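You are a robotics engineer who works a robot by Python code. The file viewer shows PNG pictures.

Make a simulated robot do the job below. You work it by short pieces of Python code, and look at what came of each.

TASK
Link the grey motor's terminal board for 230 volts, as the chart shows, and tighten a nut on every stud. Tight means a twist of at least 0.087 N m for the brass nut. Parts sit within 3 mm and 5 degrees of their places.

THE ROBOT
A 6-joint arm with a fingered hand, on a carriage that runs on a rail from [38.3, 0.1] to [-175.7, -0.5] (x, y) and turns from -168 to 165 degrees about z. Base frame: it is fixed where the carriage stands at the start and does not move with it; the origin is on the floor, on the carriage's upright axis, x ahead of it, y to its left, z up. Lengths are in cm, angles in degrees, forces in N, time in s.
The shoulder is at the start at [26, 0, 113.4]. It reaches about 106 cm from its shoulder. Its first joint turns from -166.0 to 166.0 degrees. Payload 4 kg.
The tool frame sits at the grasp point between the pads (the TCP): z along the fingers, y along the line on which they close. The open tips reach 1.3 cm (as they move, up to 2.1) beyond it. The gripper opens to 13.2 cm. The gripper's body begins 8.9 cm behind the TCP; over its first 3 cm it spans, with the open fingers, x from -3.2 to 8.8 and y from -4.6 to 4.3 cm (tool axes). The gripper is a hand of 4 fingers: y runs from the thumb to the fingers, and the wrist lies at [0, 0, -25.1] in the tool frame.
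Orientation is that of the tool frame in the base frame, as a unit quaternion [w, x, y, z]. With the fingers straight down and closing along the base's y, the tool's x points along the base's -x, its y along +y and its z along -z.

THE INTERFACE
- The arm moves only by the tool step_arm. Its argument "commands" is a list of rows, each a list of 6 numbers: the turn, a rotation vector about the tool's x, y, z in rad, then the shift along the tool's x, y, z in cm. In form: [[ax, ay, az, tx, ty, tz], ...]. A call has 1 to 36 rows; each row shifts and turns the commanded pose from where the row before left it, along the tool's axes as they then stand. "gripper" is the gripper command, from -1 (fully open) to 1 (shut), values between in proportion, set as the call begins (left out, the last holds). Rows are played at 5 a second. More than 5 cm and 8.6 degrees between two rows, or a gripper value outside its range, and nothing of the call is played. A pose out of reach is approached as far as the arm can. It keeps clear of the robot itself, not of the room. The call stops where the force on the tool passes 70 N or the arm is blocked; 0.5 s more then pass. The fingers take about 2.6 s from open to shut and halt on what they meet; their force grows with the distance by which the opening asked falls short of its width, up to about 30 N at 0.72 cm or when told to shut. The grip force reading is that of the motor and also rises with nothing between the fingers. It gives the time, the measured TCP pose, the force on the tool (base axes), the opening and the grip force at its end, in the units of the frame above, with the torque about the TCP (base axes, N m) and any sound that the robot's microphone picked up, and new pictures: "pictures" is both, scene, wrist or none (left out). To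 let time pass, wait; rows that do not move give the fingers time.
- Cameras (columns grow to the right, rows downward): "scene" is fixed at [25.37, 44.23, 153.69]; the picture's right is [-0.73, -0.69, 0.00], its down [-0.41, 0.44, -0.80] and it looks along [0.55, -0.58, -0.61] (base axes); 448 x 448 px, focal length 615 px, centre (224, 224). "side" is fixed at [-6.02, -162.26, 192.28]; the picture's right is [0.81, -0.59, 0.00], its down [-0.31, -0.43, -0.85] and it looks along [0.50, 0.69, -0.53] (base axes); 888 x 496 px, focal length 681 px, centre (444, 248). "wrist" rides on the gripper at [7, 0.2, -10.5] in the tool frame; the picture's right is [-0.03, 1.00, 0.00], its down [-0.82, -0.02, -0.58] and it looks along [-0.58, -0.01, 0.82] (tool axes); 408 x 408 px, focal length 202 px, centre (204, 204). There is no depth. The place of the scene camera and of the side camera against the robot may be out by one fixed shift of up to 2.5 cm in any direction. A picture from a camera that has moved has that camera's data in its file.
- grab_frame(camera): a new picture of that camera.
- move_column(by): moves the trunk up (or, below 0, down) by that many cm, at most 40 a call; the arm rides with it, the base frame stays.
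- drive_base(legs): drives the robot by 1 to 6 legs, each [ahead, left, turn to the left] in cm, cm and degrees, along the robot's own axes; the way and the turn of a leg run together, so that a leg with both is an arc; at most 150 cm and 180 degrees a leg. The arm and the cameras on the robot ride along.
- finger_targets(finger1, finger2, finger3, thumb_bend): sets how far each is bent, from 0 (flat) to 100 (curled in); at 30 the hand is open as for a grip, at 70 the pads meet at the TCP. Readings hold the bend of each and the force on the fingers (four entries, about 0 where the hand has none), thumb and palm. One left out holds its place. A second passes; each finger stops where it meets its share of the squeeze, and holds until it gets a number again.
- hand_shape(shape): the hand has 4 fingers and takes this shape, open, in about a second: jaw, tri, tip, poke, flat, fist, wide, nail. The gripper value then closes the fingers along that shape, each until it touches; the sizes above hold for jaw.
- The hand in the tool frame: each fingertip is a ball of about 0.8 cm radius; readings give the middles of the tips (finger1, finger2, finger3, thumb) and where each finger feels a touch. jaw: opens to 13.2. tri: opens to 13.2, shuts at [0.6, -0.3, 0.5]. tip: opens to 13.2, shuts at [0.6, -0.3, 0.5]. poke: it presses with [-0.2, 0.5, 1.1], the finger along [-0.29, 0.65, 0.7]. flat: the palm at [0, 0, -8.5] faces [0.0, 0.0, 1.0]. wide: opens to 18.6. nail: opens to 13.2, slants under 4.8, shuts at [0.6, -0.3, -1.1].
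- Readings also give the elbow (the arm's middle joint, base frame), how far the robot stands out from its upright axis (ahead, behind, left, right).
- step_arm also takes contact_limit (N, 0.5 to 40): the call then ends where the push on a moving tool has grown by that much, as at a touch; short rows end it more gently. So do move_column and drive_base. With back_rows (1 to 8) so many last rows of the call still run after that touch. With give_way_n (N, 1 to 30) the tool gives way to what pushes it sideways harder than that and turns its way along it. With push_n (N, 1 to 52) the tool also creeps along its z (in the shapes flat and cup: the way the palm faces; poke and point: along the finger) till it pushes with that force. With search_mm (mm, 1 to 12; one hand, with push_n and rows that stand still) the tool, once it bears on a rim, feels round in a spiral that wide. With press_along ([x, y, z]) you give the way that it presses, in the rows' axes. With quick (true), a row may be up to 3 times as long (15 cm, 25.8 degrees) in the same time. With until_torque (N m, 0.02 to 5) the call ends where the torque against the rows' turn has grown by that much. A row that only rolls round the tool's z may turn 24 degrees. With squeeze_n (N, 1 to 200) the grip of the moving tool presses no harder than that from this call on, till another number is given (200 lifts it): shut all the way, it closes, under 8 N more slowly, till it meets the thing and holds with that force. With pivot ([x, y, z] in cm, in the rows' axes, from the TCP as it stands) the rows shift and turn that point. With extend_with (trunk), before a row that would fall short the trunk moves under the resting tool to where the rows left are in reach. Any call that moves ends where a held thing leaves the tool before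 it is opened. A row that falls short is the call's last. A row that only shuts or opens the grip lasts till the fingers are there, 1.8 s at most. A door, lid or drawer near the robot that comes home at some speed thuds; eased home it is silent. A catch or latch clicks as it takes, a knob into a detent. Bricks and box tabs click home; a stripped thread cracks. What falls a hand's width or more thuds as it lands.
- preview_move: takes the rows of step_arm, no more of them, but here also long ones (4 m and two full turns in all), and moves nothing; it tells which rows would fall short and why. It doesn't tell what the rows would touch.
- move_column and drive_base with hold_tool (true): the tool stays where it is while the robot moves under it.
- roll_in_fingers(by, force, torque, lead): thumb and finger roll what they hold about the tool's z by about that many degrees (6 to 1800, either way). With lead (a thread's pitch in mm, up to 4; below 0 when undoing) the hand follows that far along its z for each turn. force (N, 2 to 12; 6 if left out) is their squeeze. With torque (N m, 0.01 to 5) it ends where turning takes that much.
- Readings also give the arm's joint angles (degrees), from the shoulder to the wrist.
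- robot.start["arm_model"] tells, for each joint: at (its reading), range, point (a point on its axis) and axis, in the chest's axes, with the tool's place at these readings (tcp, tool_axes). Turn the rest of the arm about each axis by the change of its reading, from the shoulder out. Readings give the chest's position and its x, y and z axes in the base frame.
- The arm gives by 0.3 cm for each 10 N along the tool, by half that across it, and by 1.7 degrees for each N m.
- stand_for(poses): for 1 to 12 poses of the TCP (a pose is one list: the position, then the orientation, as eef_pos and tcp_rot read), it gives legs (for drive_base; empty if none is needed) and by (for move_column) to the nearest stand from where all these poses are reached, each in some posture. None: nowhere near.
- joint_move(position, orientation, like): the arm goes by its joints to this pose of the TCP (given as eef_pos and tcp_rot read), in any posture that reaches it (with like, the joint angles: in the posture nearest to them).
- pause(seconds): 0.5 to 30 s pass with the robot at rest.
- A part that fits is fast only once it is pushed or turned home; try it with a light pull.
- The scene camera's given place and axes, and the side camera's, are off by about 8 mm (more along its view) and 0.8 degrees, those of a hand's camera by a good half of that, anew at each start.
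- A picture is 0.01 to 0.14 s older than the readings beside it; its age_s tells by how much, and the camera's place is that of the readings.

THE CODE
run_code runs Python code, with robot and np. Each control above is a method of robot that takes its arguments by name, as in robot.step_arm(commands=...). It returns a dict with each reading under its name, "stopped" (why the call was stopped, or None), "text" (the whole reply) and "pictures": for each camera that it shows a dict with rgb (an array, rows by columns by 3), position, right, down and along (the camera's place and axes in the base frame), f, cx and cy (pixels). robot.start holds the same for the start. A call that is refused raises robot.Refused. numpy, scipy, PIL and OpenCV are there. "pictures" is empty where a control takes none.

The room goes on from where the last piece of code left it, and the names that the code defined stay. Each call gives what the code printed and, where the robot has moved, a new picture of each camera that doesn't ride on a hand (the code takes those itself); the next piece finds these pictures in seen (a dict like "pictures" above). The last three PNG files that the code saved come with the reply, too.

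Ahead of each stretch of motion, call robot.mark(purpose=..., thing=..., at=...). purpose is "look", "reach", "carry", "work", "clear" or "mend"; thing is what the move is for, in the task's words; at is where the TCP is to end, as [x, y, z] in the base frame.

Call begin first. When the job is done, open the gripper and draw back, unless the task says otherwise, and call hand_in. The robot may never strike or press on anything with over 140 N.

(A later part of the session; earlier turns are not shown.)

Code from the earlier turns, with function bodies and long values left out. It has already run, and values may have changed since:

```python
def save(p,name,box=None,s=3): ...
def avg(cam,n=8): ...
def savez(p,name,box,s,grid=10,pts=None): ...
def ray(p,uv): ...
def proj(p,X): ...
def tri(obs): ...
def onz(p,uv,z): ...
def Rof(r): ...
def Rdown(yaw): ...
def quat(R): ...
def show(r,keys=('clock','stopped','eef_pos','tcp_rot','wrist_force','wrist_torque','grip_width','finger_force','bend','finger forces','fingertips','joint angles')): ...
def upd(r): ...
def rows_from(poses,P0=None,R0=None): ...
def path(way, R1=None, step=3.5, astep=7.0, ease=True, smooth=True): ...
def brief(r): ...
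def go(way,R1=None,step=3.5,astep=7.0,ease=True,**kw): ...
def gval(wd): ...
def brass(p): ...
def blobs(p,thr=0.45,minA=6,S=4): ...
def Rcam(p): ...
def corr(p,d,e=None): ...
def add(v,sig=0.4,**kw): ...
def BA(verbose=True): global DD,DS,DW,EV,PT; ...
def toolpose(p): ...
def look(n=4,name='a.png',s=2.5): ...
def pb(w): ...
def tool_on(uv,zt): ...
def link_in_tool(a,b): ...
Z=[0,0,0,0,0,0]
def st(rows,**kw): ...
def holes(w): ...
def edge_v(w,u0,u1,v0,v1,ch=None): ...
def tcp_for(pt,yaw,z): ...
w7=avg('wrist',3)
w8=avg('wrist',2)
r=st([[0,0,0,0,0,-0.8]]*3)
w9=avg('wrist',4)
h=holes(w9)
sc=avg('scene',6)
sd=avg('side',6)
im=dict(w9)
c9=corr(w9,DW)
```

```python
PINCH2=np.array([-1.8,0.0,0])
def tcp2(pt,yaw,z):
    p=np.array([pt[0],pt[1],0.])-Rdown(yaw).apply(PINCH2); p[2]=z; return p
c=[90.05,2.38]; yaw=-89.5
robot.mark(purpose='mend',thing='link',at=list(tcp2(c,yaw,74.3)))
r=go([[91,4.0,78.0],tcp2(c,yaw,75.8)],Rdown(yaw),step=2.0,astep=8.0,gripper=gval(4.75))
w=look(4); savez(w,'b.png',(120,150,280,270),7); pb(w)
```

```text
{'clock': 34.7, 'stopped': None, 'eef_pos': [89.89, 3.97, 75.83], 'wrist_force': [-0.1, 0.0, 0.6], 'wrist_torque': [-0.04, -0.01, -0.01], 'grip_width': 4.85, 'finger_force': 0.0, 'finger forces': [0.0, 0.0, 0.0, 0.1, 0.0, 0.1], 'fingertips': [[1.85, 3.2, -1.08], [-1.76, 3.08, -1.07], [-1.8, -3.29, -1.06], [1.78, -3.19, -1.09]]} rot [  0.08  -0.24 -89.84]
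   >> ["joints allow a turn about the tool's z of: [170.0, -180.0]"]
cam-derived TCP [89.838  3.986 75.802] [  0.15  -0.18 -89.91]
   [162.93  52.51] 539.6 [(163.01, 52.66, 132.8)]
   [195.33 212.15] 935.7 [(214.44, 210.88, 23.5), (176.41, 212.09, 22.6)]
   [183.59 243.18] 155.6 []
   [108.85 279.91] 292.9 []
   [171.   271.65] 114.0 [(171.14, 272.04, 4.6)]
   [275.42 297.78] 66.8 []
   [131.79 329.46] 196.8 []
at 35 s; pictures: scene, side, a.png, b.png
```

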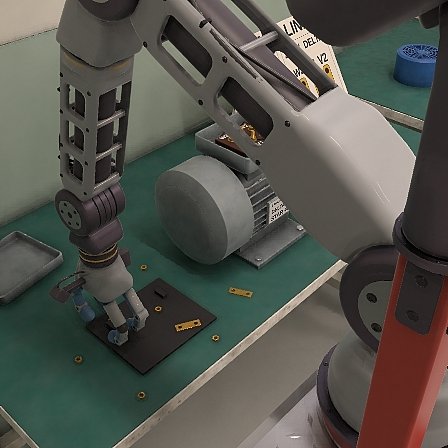

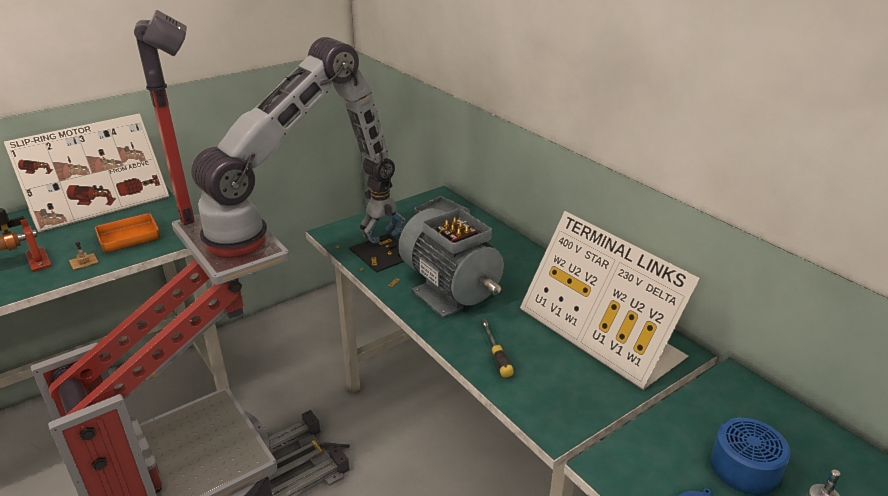

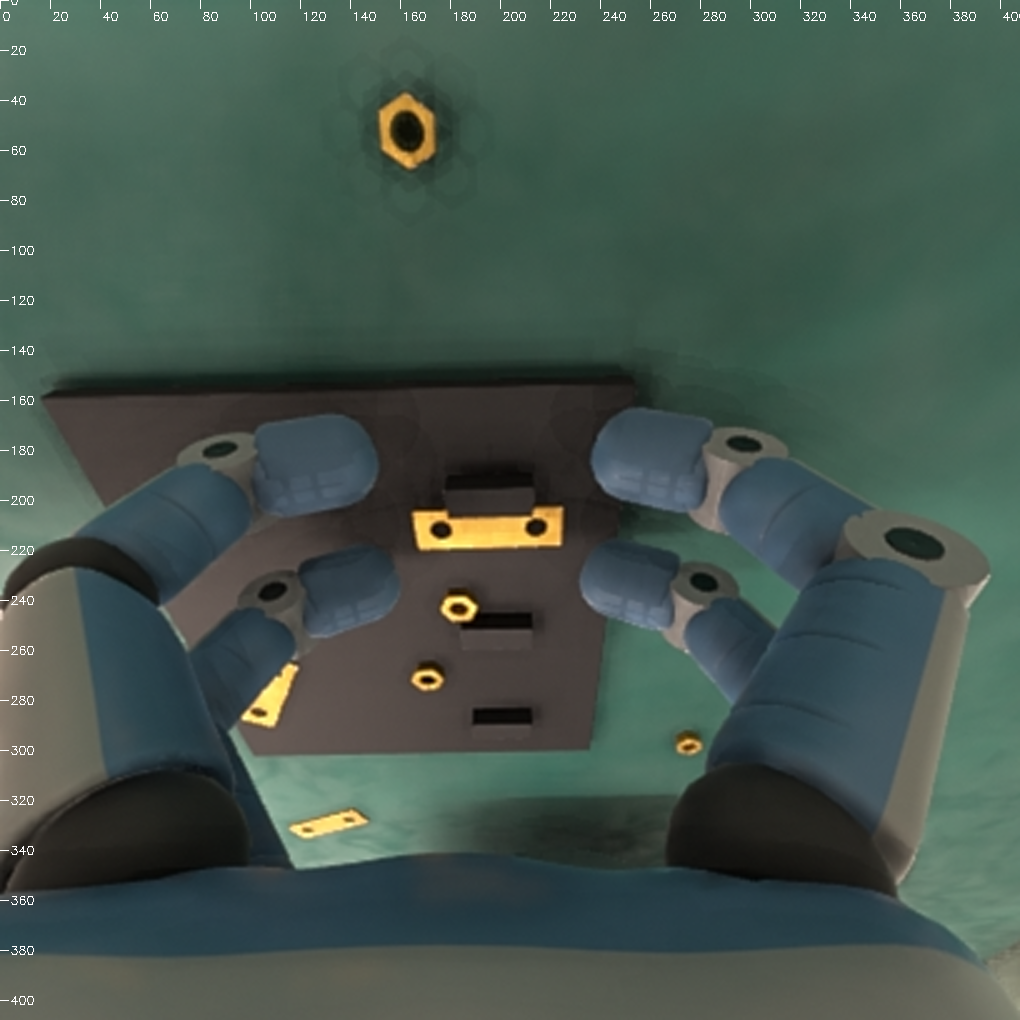

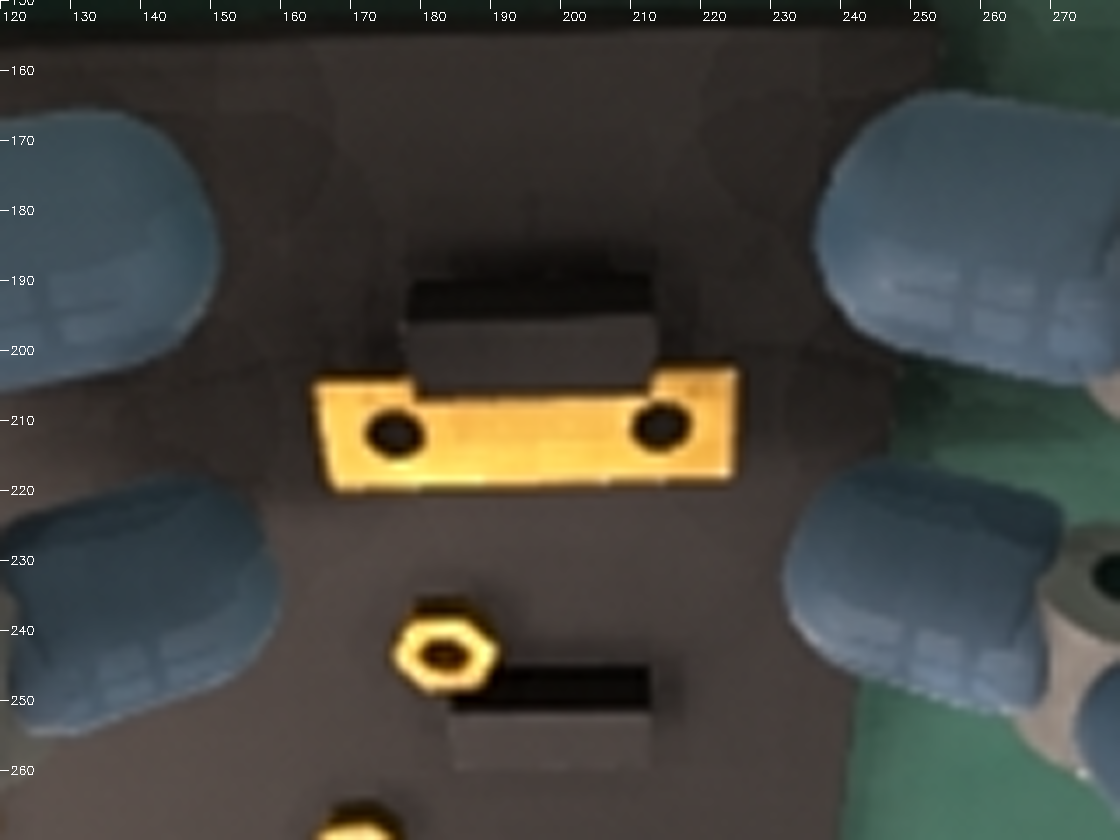

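```python
wD=w
A,B=link_in_tool((214.44,210.88),(176.41,212.09)); C=(A+B)/2; print(A,B,C,np.degrees(np.arctan2(-(A-B)[0],(A-B)[1])))
A2,B2=tool_on((214.44,210.88),1.05),tool_on((176.41,212.09),1.05); print(A2,B2,np.linalg.norm(A2-B2))
C=(C+(A2+B2)/2)/2; ang=np.arctan2(-(A-B)[0],(A-B)[1])
r=st([[0,0,ang/2,(C[0]+1.8)*.7,(C[1]+0.05)*.7,0.7],[0,0,ang/2,(C[0]+1.8)*.3,(C[1]+0.05)*.3,0.6]])
r=st([Z]*5,push_n=4)
if r.get('mean force',[0,0,0])[2]<1.5: r=st([Z]*3,push_n=4)
w=avg('wrist',3); savez(w,'a.png',(120,150,280,270),7); pb(w)
```

```text
[-1.803  1.263  1.195] [-1.843 -1.537  1.195] [-1.823 -0.137  1.195] -0.8202610314087563
[-1.692  1.256  1.05 ] [-1.731 -1.509  1.05 ] 2.7655579042833827
{'clock': 35.5, 'stopped': None, 'eef_pos': [90.02, 4.15, 74.58], 'wrist_force': [0.4, -0.3, -0.5], 'wrist_torque': [0.03, 0.01, 0.03], 'grip_width': 4.85, 'finger_force': 0.1, 'finger forces': [0.0, 0.0, 0.0, 0.1, 0.0, 0.1], 'fingertips': [[1.85, 3.2, -1.08], [-1.76, 3.08, -1.07], [-1.8, -3.29, -1.06], [1.78, -3.19, -1.09]]} rot [ -0.08  -0.24 -88.87]
   >> ["joints allow a turn about the tool's z of: [170.0, -170.0]"]
{'clock': 36.9, 'stopped': None, 'eef_pos': [90.04, 4.24, 74.42], 'wrist_force': [-0.5, 0.8, 4.4], 'wrist_torque': [-0.01, -0.05, -0.02], 'grip_width': 4.82, 'finger_force': 0.1, 'finger forces': [1.5, 1.1, 1.4, 0.0, 0.1, 0.0], 'fingertips': [[1.87, 3.04, -1.12], [-1.76, 3.08, -1.07], [-1.8, -3.29, -1.06], [1.78, -3.19, -1.09]]} rot [ -0.    -0.16 -88.95]
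   >> ['mean force: [-0.13, -0.05, 2.66]', 'touch: [[1.96, 2.8, -0.35], [-1.59, 2.69, -0.2], [-1.67, -2.82, -0.23], -]', "joints allow a turn about the tool's z of: [170.0, -170.0]"]
   [159.61  54.73] 674.8 [(159.58, 55.01, 176.9)]
   [193.85 226.66] 998.0 [(214.25, 225.07, 29.8), (173.48, 226.05, 26.4)]
   [180.72 257.71] 175.4 []
   [101.63 291.28] 332.4 [(98.43, 287.26, 2.3), (99.07, 302.27, 9.8)]
   [167.25 286.39] 121.4 [(167.24, 286.98, 4.5)]
   [275.43 311.07] 51.3 []
   [127.85 341.28] 171.7 []
at 37 s; pictures: scene, side, a.png
```

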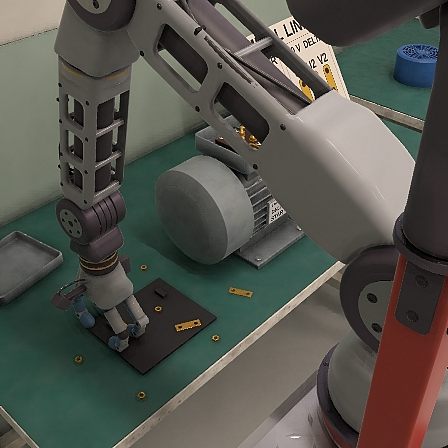

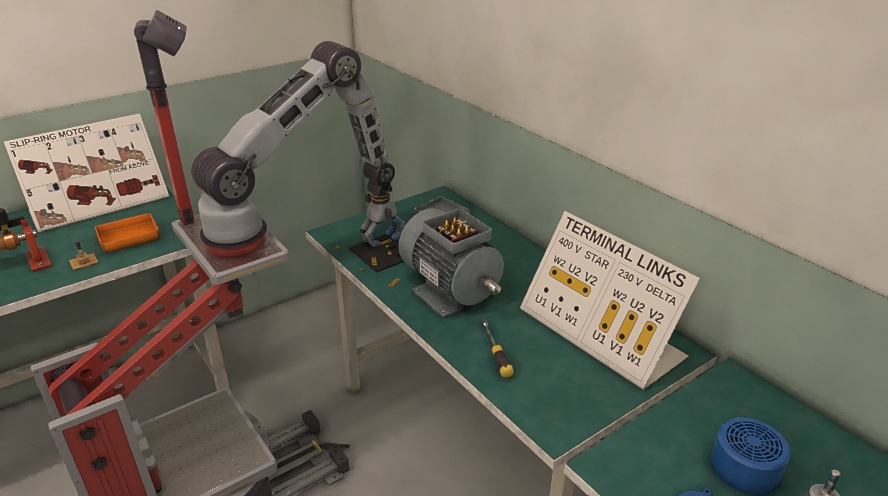

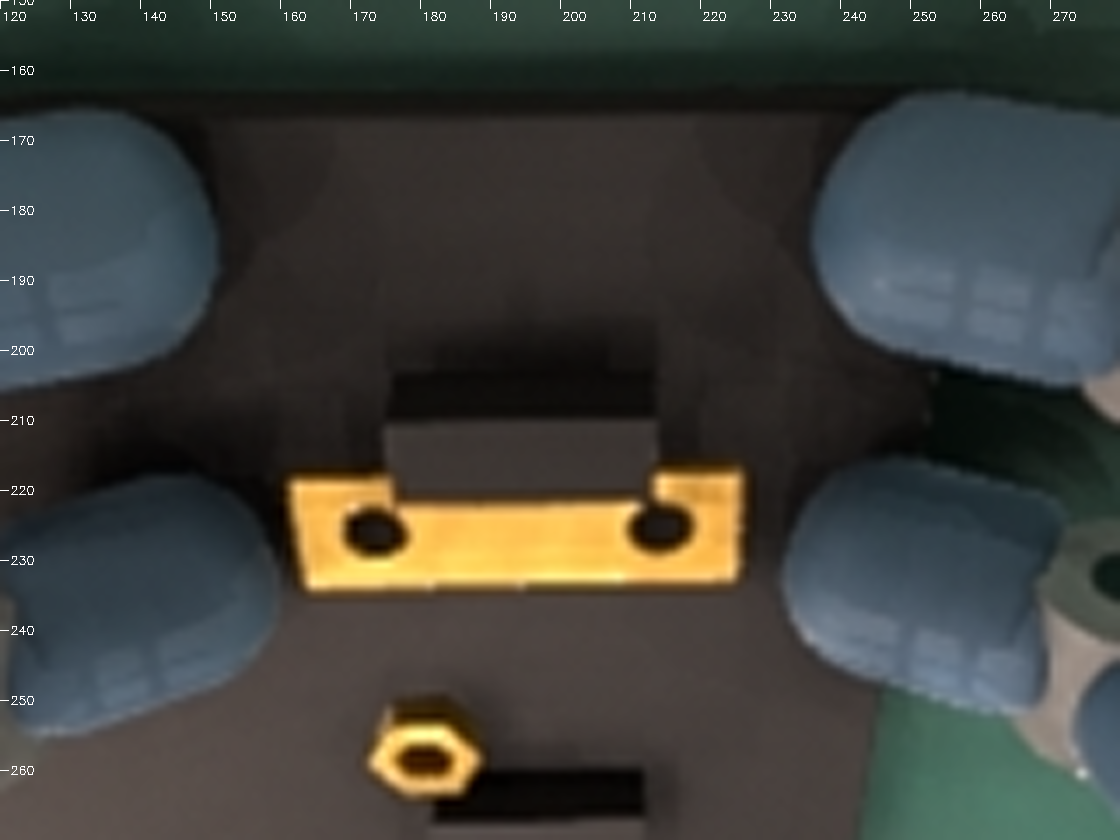

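```python
print(link_in_tool((214.25,225.07),(173.48,226.05)))
r=st([Z]*6,gripper=1,squeeze_n=4,push_n=4)
w=avg('wrist',3); savez(w,'a.png',(120,150,280,270),7); print(holes(w))
```

```text
(array([-1.992,  1.19 , -0.153]), array([-2.008, -1.61 , -0.153]))
{'clock': 39.0, 'stopped': None, 'eef_pos': [90.04, 4.25, 74.37], 'wrist_force': [-0.4, -1.1, 6.3], 'wrist_torque': [0.02, 0.02, 0.0], 'grip_width': 2.15, 'finger_force': 0.0, 'finger forces': [1.6, 1.4, 1.6, 0.0, 2.1, 0.0], 'fingertips': [[1.84, 0.64, -1.04], [-1.83, 2.59, -1.1], [-1.77, -2.52, -1.1], [1.81, -1.54, -1.11]]} rot [ -0.08  -0.08 -88.87]
   >> ['mean force: [-0.05, 0.3, 4.24]', 'touch: [[1.87, 0.63, -0.28], [-1.81, 2.09, -0.41], [-1.76, -2.18, -0.47], [1.85, -1.53, -0.28]]', "joints allow a turn about the tool's z of: [170.0, -170.0]"]
[(np.float64(166.97), np.float64(284.38)), (np.float64(167.23), np.float64(287.44))]
at 39 s; pictures: scene, side, a.png
```

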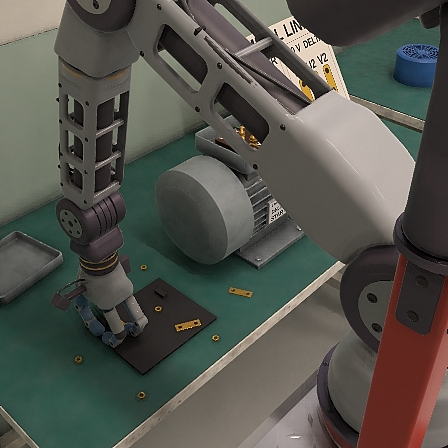

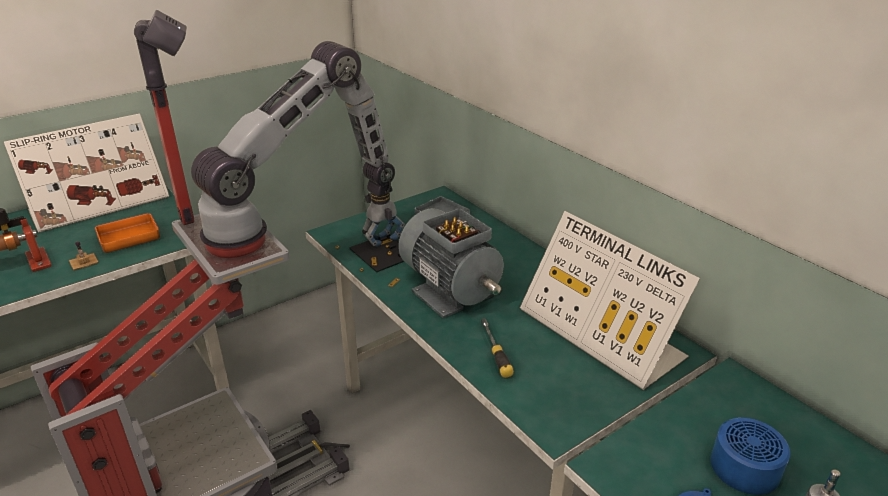

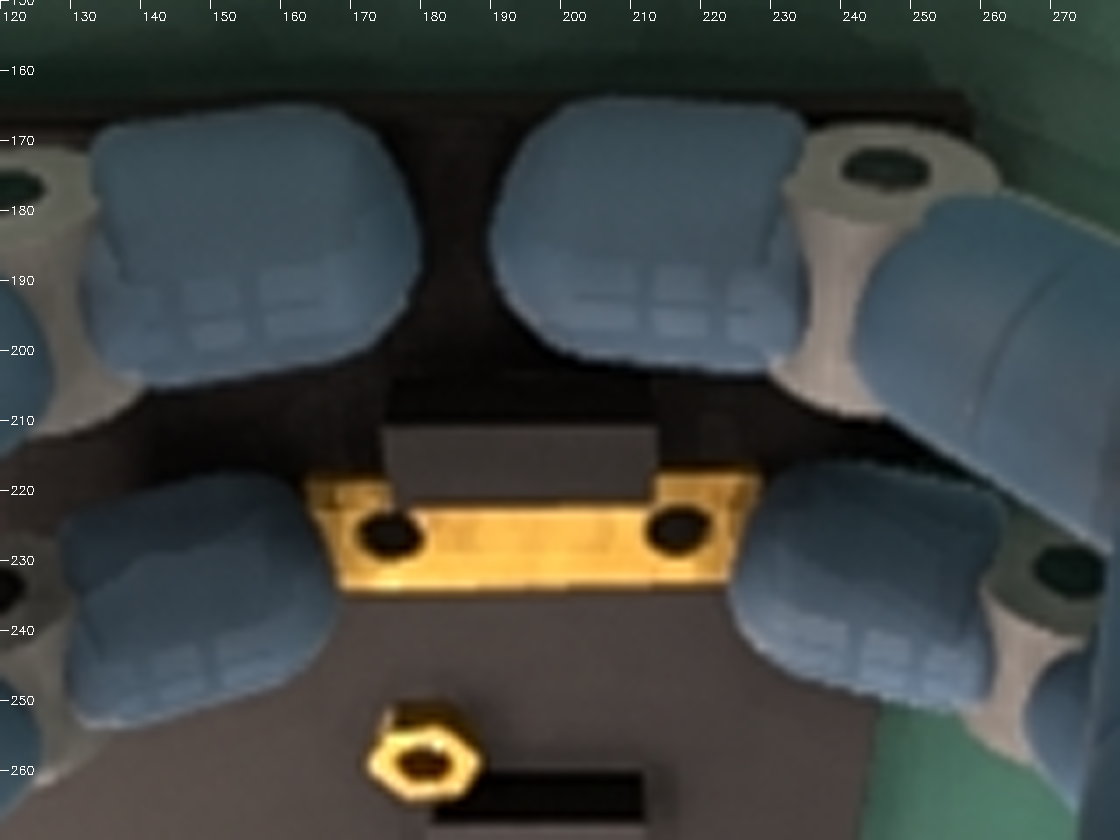

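```python
r=st([Z]*3,push_n=3)
w=avg('wrist',3); savez(w,'a.png',(120,150,280,270),7)
```

```text
{'clock': 40.1, 'stopped': None, 'eef_pos': [90.04, 4.24, 74.38], 'wrist_force': [-0.5, 0.0, 3.2], 'wrist_torque': [-0.02, -0.01, 0.01], 'grip_width': 1.54, 'finger_force': 0.0, 'finger forces': [0.1, 1.2, 1.1, 0.0, 0.0, 0.0], 'fingertips': [[1.81, 0.48, -1.15], [-1.83, 2.59, -1.1], [-1.77, -2.52, -1.1], [1.78, -0.97, -1.09]]} rot [ -0.08  -0.24 -88.87]
   >> ['mean force: [-0.22, 0.06, 3.28]', 'touch: [-, [-1.76, 2.09, -0.29], [-1.79, -2.2, -0.32], -]', "joints allow a turn about the tool's z of: [170.0, -170.0]"]
at 40 s; pictures: scene, side, a.png
```

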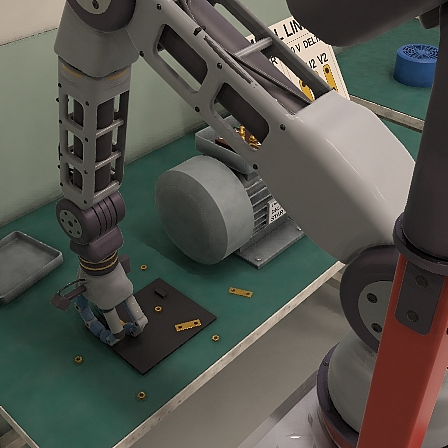

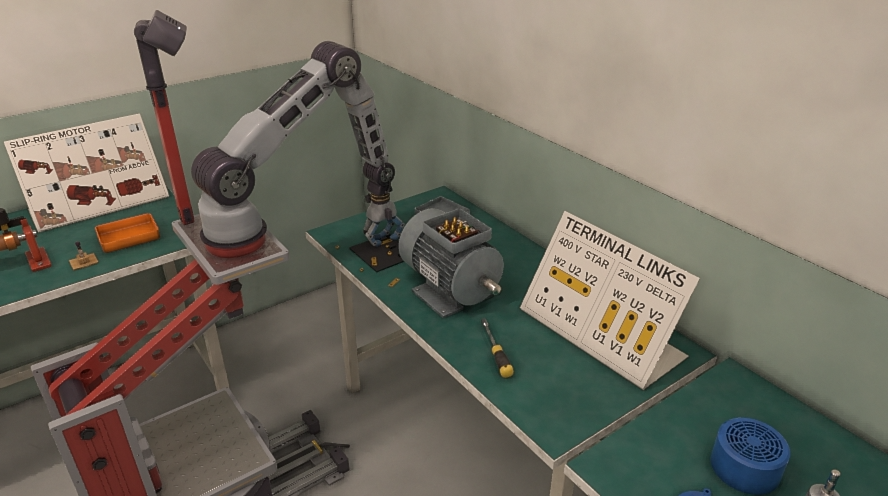

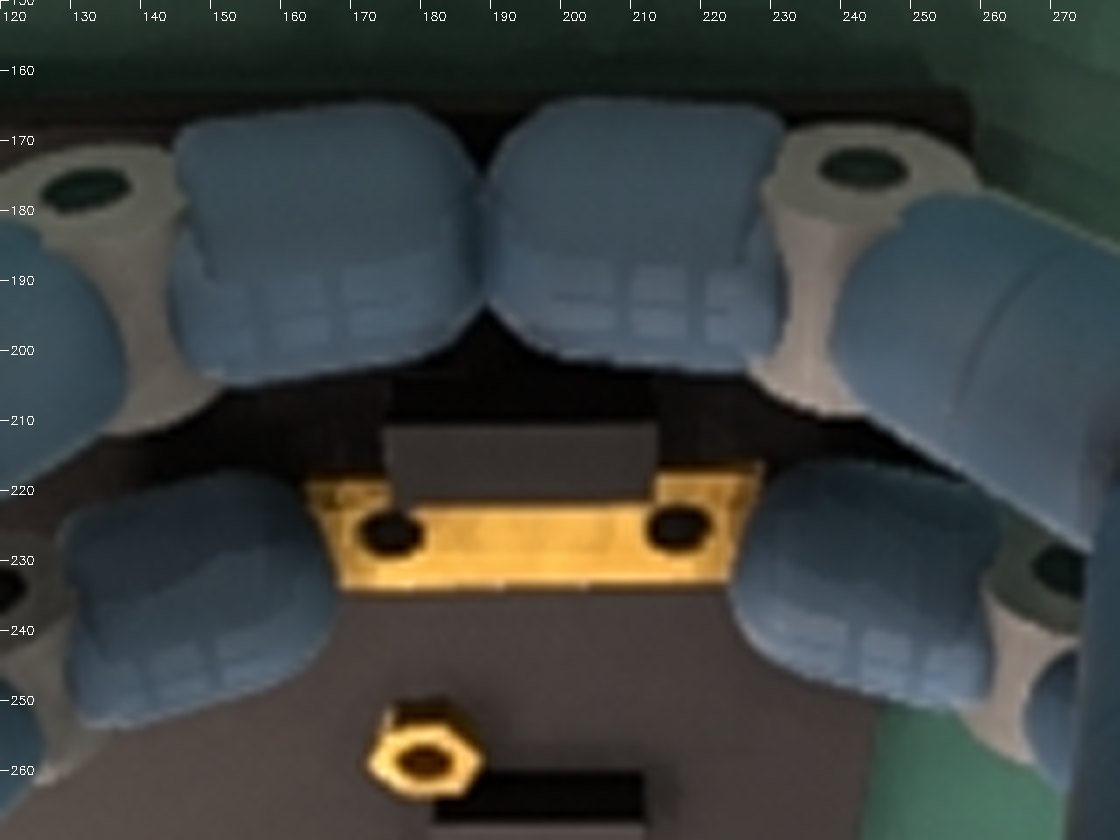

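```python
r=st([Z]*4,push_n=3)
w=avg('wrist',3); savez(w,'a.png',(120,150,280,270),7)
```

```text
{'clock': 41.3, 'stopped': None, 'eef_pos': [89.98, 4.14, 74.16], 'wrist_force': [1.1, 0.1, 1.4], 'wrist_torque': [-0.02, 0.02, 0.02], 'grip_width': 1.59, 'finger_force': 3.9, 'finger forces': [0.1, 3.9, 3.6, 0.1, 0.1, 0.0], 'fingertips': [[1.77, 0.34, -1.2], [-1.83, 2.59, -1.1], [-1.81, -2.7, -1.08], [1.78, -0.97, -1.09]]} rot [ -0.08  -0.24 -88.87]
   >> ['mean force: [-0.29, 0.04, 2.96]', 'touch: [-, [-1.8, 2.09, -0.4], [-1.91, -2.24, -0.35], -]', "joints allow a turn about the tool's z of: [170.0, -170.0]"]
at 42 s; pictures: scene, side, a.png
```

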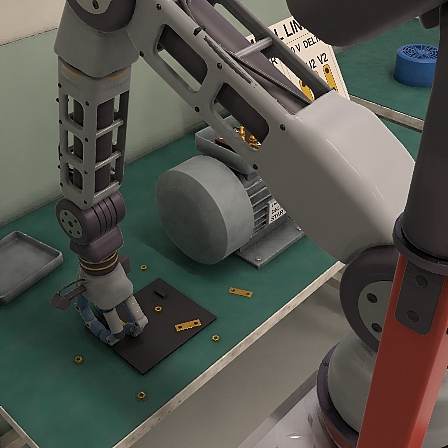

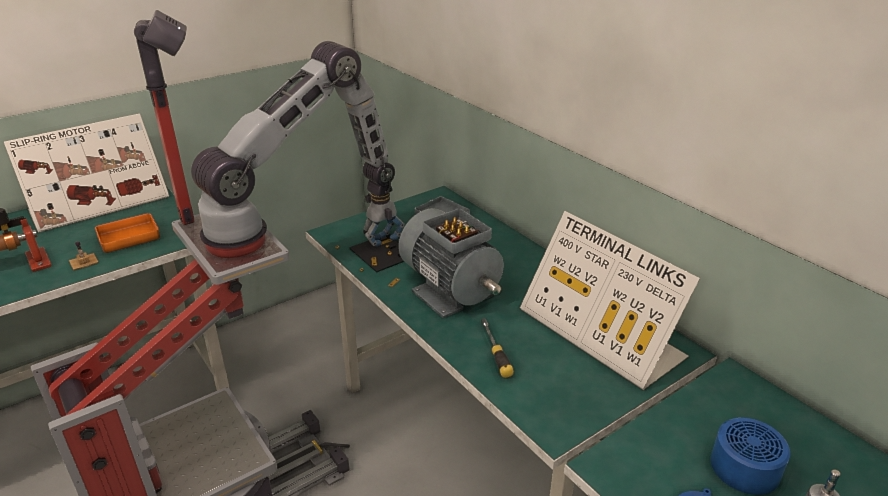

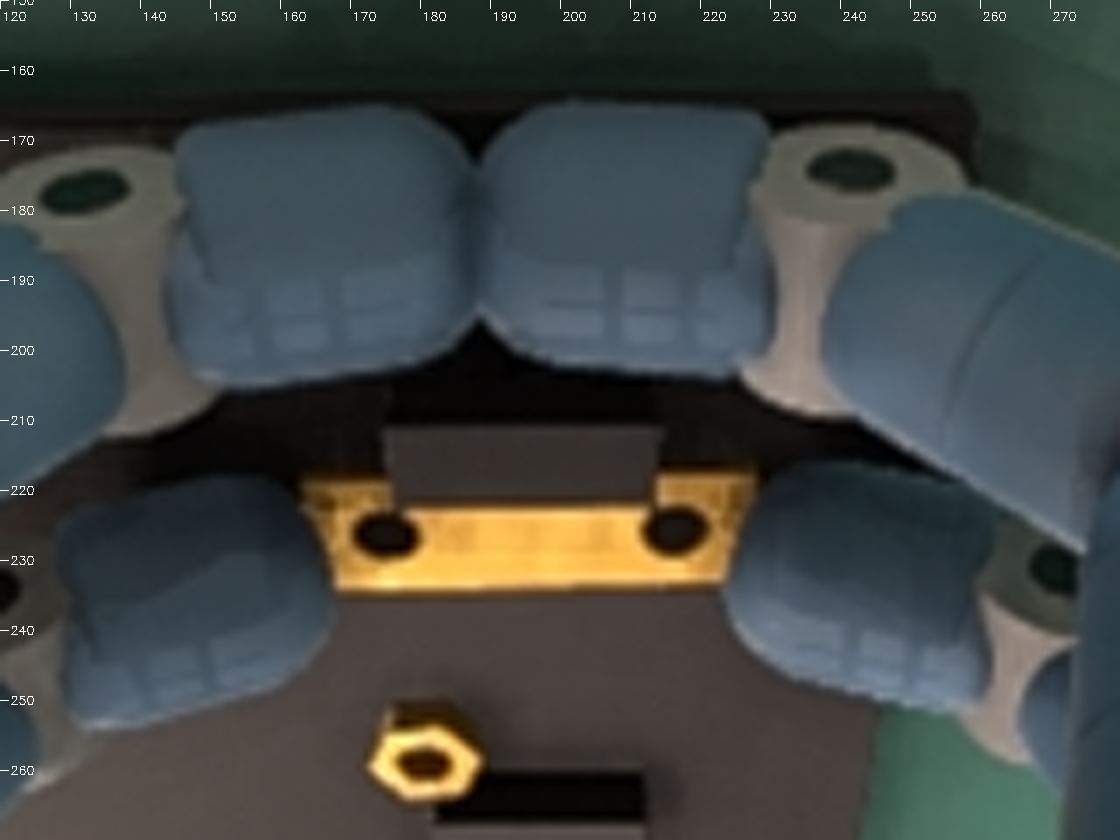

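```python
def holes(w,u0=198,v0=190):
    bs=[b for b in blobs(w) if len(b[2])>=2 and b[1]>400 and abs(b[0][0]-u0)<40 and abs(b[0][1]-v0)<70]
    b=max(bs,key=lambda b:b[1]); hs=sorted(b[2],key=lambda h:-h[2])[:2]; return sorted([(float(h[0]),float(h[1])) for h in hs],key=lambda h:h[1])
robot.mark(purpose='carry',thing='link',at=[92.3,-28.15,96.6])
r=st([[0,0,0,0.0,0,-0.5]]+[[0,0,0,0,0,-0.7]]*4)
w=avg('wrist',4); savez(w,'a.png',(120,150,280,270),7); h=holes(w); print(h,link_in_tool(*h))
```

```text
{'clock': 43.1, 'stopped': None, 'eef_pos': [89.95, 4.09, 77.53], 'wrist_force': [0.6, 0.7, -0.1], 'wrist_torque': [-0.03, 0.02, -0.01], 'grip_width': 1.56, 'finger_force': 3.8, 'finger forces': [0.0, 2.8, 2.8, 0.0, 0.0, 0.0], 'fingertips': [[1.77, 0.29, -1.19], [-1.81, 2.45, -1.1], [-1.72, -2.59, -1.2], [1.78, -0.97, -1.09]]} rot [ -0.08  -0.24 -88.87]
   >> ['touch: [-, [-1.76, 2.09, -0.45], [-1.94, -2.14, -0.39], -]', "joints allow a turn about the tool's z of: [170.0, -170.0]"]
[(216.49, 225.04), (174.95, 225.95)] (array([-1.827,  1.332, -0.342]), array([-1.835, -1.468, -0.342]))
at 43 s; pictures: scene, side, a.png
```

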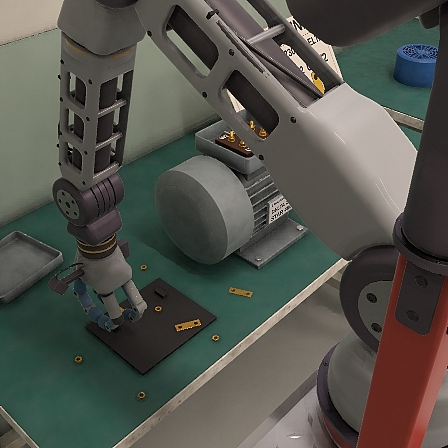

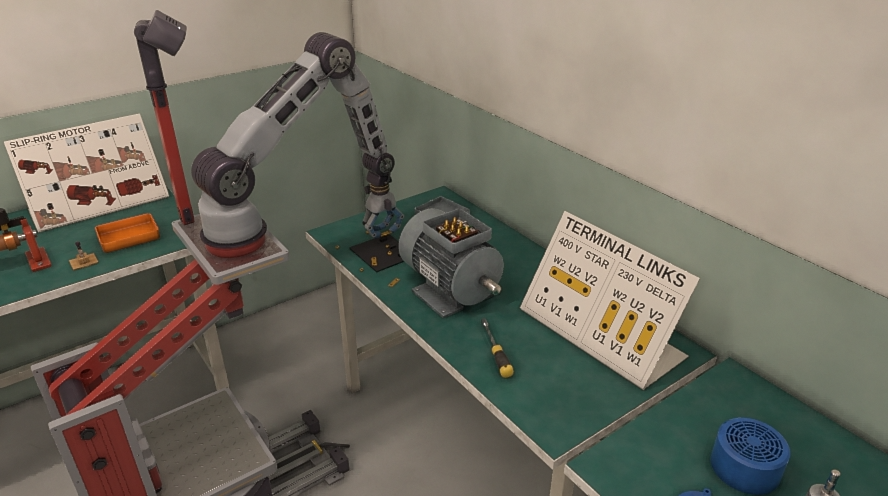

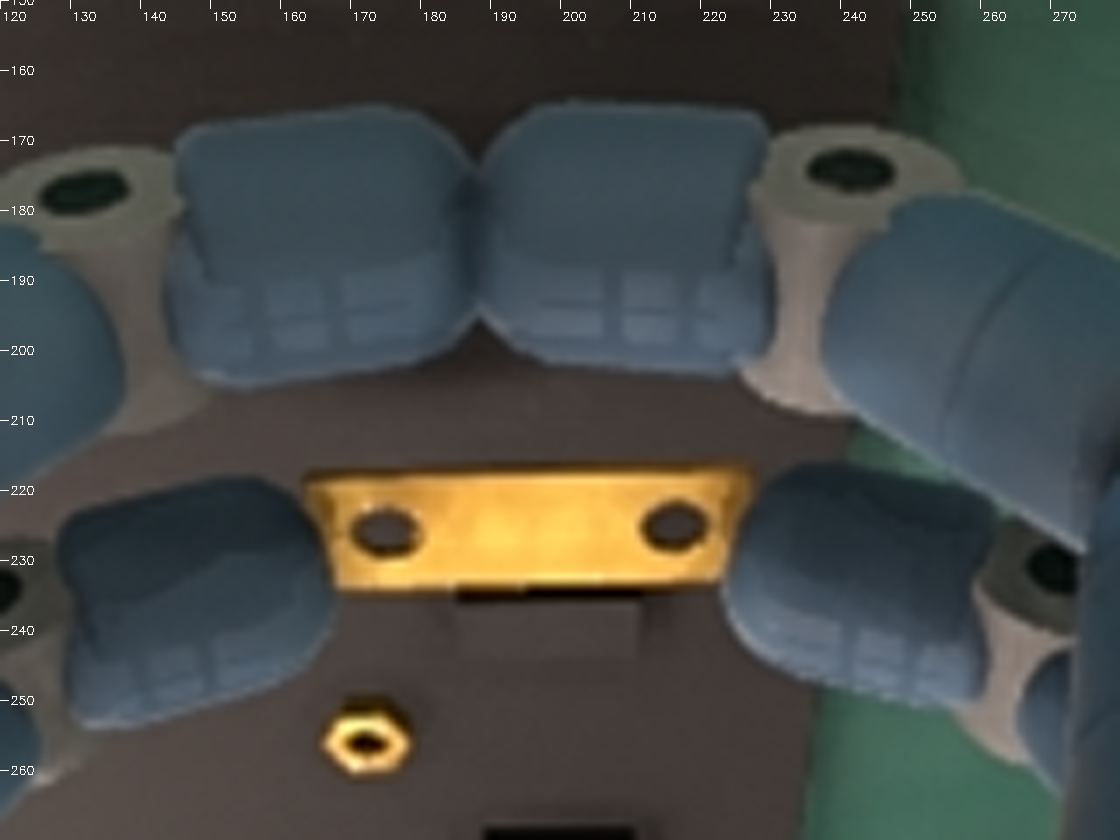

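```python
r=go([[90.5,1,97.5],[92.3,-14,102]],Rdown(-90),step=1.35)
wE=look(6); savez(wE,'b.png',(110,200,290,350),7); h=holes(wE); print(h)
```

```text
{'clock': 52.4, 'stopped': None, 'eef_pos': [92.32, -13.98, 101.95], 'wrist_force': [-0.6, 0.0, 0.0], 'wrist_torque': [0.0, 0.02, 0.0], 'grip_width': 1.56, 'finger_force': 4.1, 'finger forces': [0.0, 2.7, 2.7, 0.1, 0.0, 0.0], 'fingertips': [[1.77, 0.29, -1.19], [-1.81, 2.45, -1.1], [-1.72, -2.59, -1.2], [1.78, -0.97, -1.09]]} rot [ -0.16   0.32 -89.92]
   >> ['touch: [-, [-1.74, 2.08, -0.28], [-1.94, -2.26, -0.43], -]', "joints allow a turn about the tool's z of: [180.0, -150.0]"]
cam-derived TCP [ 92.255 -13.914 102.007] [ -0.2    0.2  -89.98]
[(216.61, 224.85), (175.26, 225.76)]
at 53 s; pictures: scene, side, a.png, b.png
```

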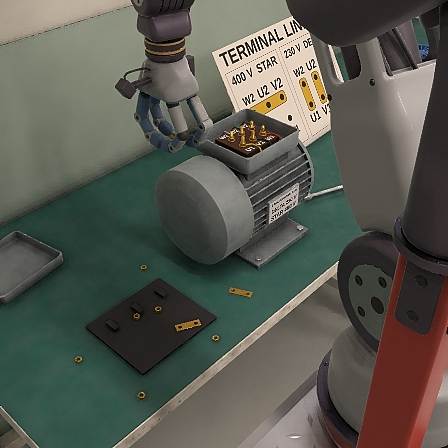

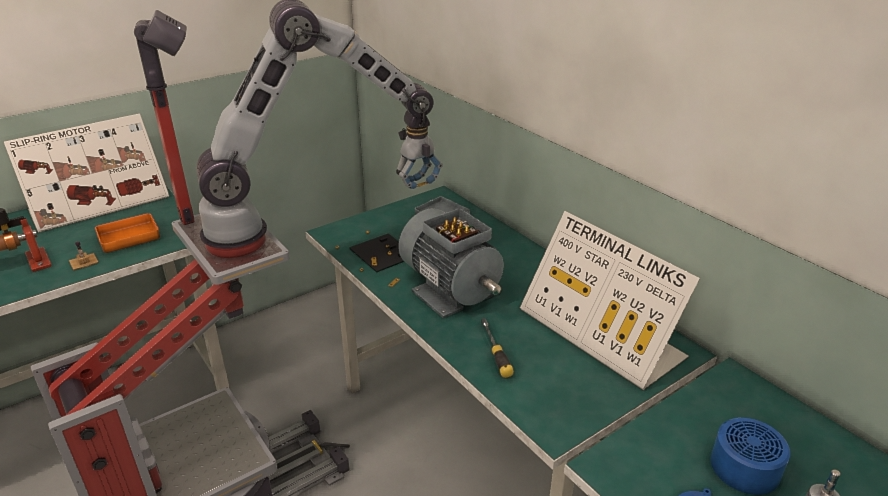

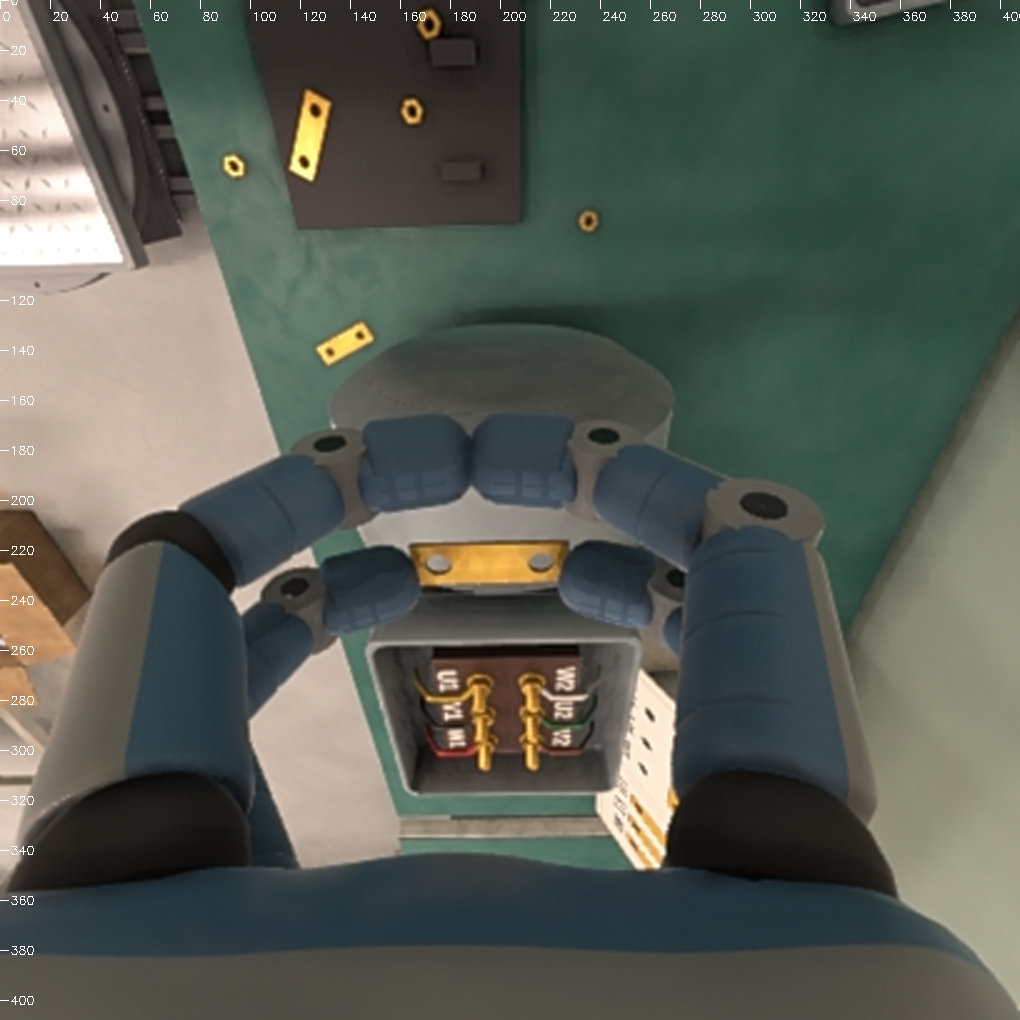

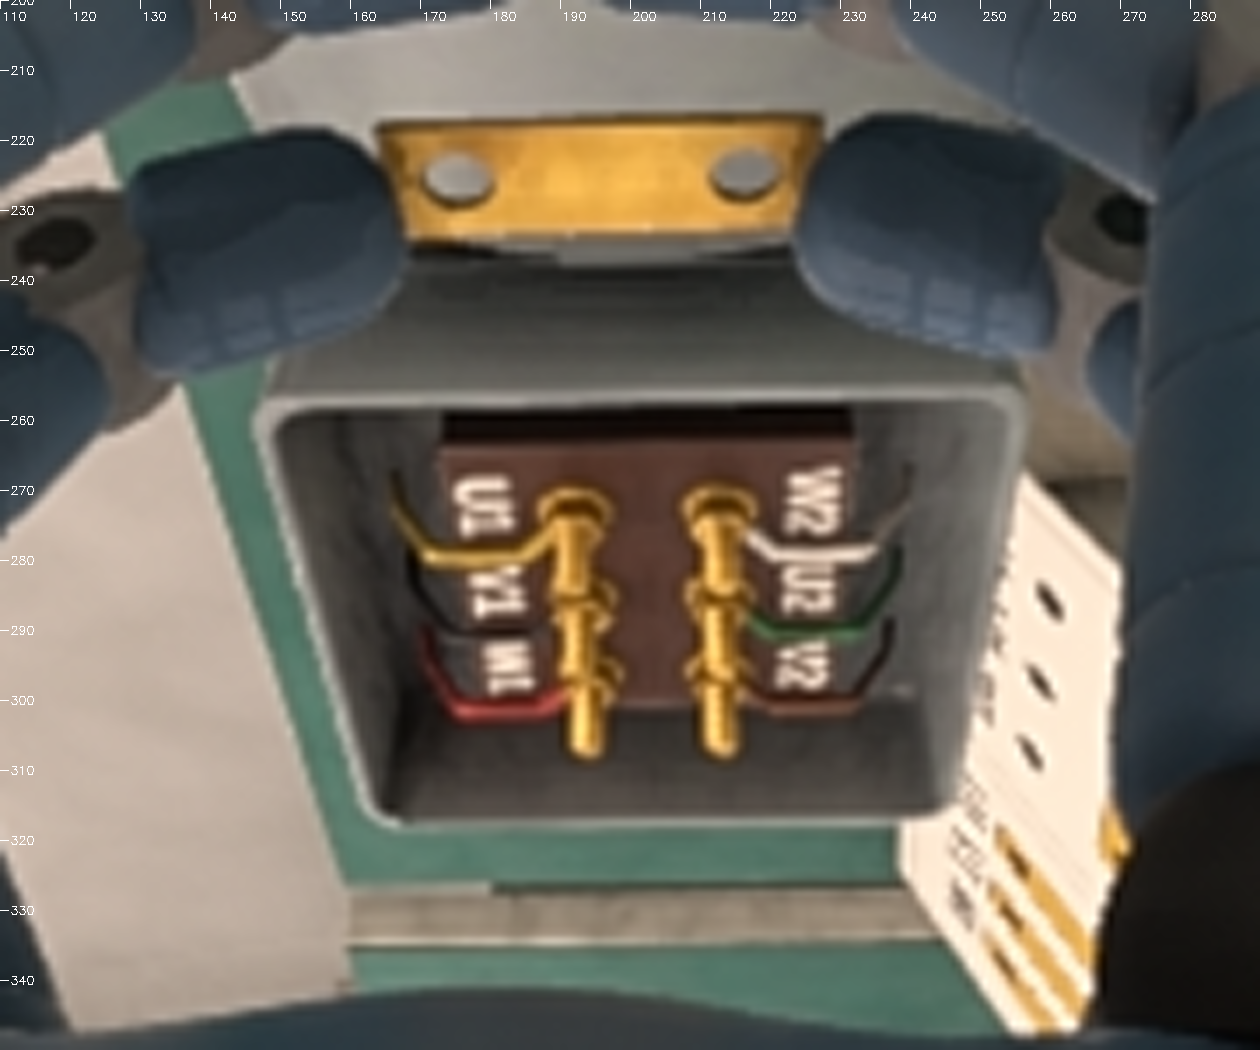

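```python
r=go([[92.3,-23.5,99.6]],Rdown(-90.2),step=1.3)
wF=look(8); savez(wF,'b.png',(150,205,250,295),12,grid=5); h=holes(wF); print(h)
savez(wE,'c.png',(175,260,230,315),20,grid=5)
cF=corr(wF,DW); print({k:proj(cF,PT[k]).round(1) for k in ('U1','V1','W1','W2','U2','V2')})
cE=corr(wE,DW); print({k:proj(cE,PT[k]).round(1) for k in ('U1','V1','W1','W2','U2','V2')}); pb(wE)
```

```text
{'clock': 57.2, 'stopped': None, 'eef_pos': [92.34, -23.54, 99.62], 'wrist_force': [0.3, 0.5, 0.2], 'wrist_torque': [0.01, -0.02, 0.01], 'grip_width': 1.56, 'finger_force': 4.3, 'finger forces': [0.0, 2.7, 2.6, 0.0, 0.0, 0.0], 'fingertips': [[1.77, 0.29, -1.19], [-1.81, 2.45, -1.1], [-1.72, -2.59, -1.2], [1.78, -0.97, -1.09]]} rot [  0.16  -0.   -89.84]
   >> ['touch: [-, [-1.8, 2.14, -0.24], [-1.9, -2.23, -0.35], -]', "joints allow a turn about the tool's z of: [190.0, -140.0]"]
cam-derived TCP [ 92.079 -23.457  99.708] [  0.07   0.02 -90.04]
[(216.68, 224.8), (175.04, 226.02)]
{'U1': array([186.9, 243.9]), 'V1': array([188.9, 263.2]), 'W1': array([190.2, 279.7]), 'W2': array([217., 243.]), 'U2': array([217. , 261.9]), 'V2': array([216.4, 278.8])}
{'U1': array([192.1, 283. ]), 'V1': array([193.3, 294.9]), 'W1': array([194. , 305.5]), 'W2': array([213.7, 282.4]), 'U2': array([213.9, 294. ]), 'V2': array([213.5, 304.9])}
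   [171.6    9.68] 95.8 [(171.7, 9.91, 7.9)]
   [123.98  54.22] 434.9 [(122.63, 64.34, 51.4)]
   [164.78  44.63] 84.7 [(164.9, 44.55, 3.3)]
   [93.73 66.46] 67.2 []
   [235.44  88.5 ] 45.5 []
   [138.2  137.44] 218.3 []
   [  2.88 199.91] 30.2 []
   [ 12.68 246.25] 1591.4 [(19.91, 236.4, 3.6)]
   [195.59 225.22] 1008.9 [(216.61, 224.85, 38.5), (175.26, 225.76, 40.1)]
   [189.14 286.69] 578.6 []
   [213.02 287.  ] 401.6 []
   [226.71 270.8 ] 18.4 []
   [179.27 271.79] 10.6 []
   [261.88 277.55] 27.8 []
   [  9.32 292.95] 28.1 []
   [182.55 294.28] 8.6 []
   [268.64 319.83] 49.6 []
   [257.92 334.08] 327.8 [(257.04, 330.09, 5.2), (261.73, 336.18, 3.6), (255.11, 336.37, 1.8), (257.46, 339.5, 1.1)]
at 58 s; pictures: scene, side, a.png, b.png, c.png
```

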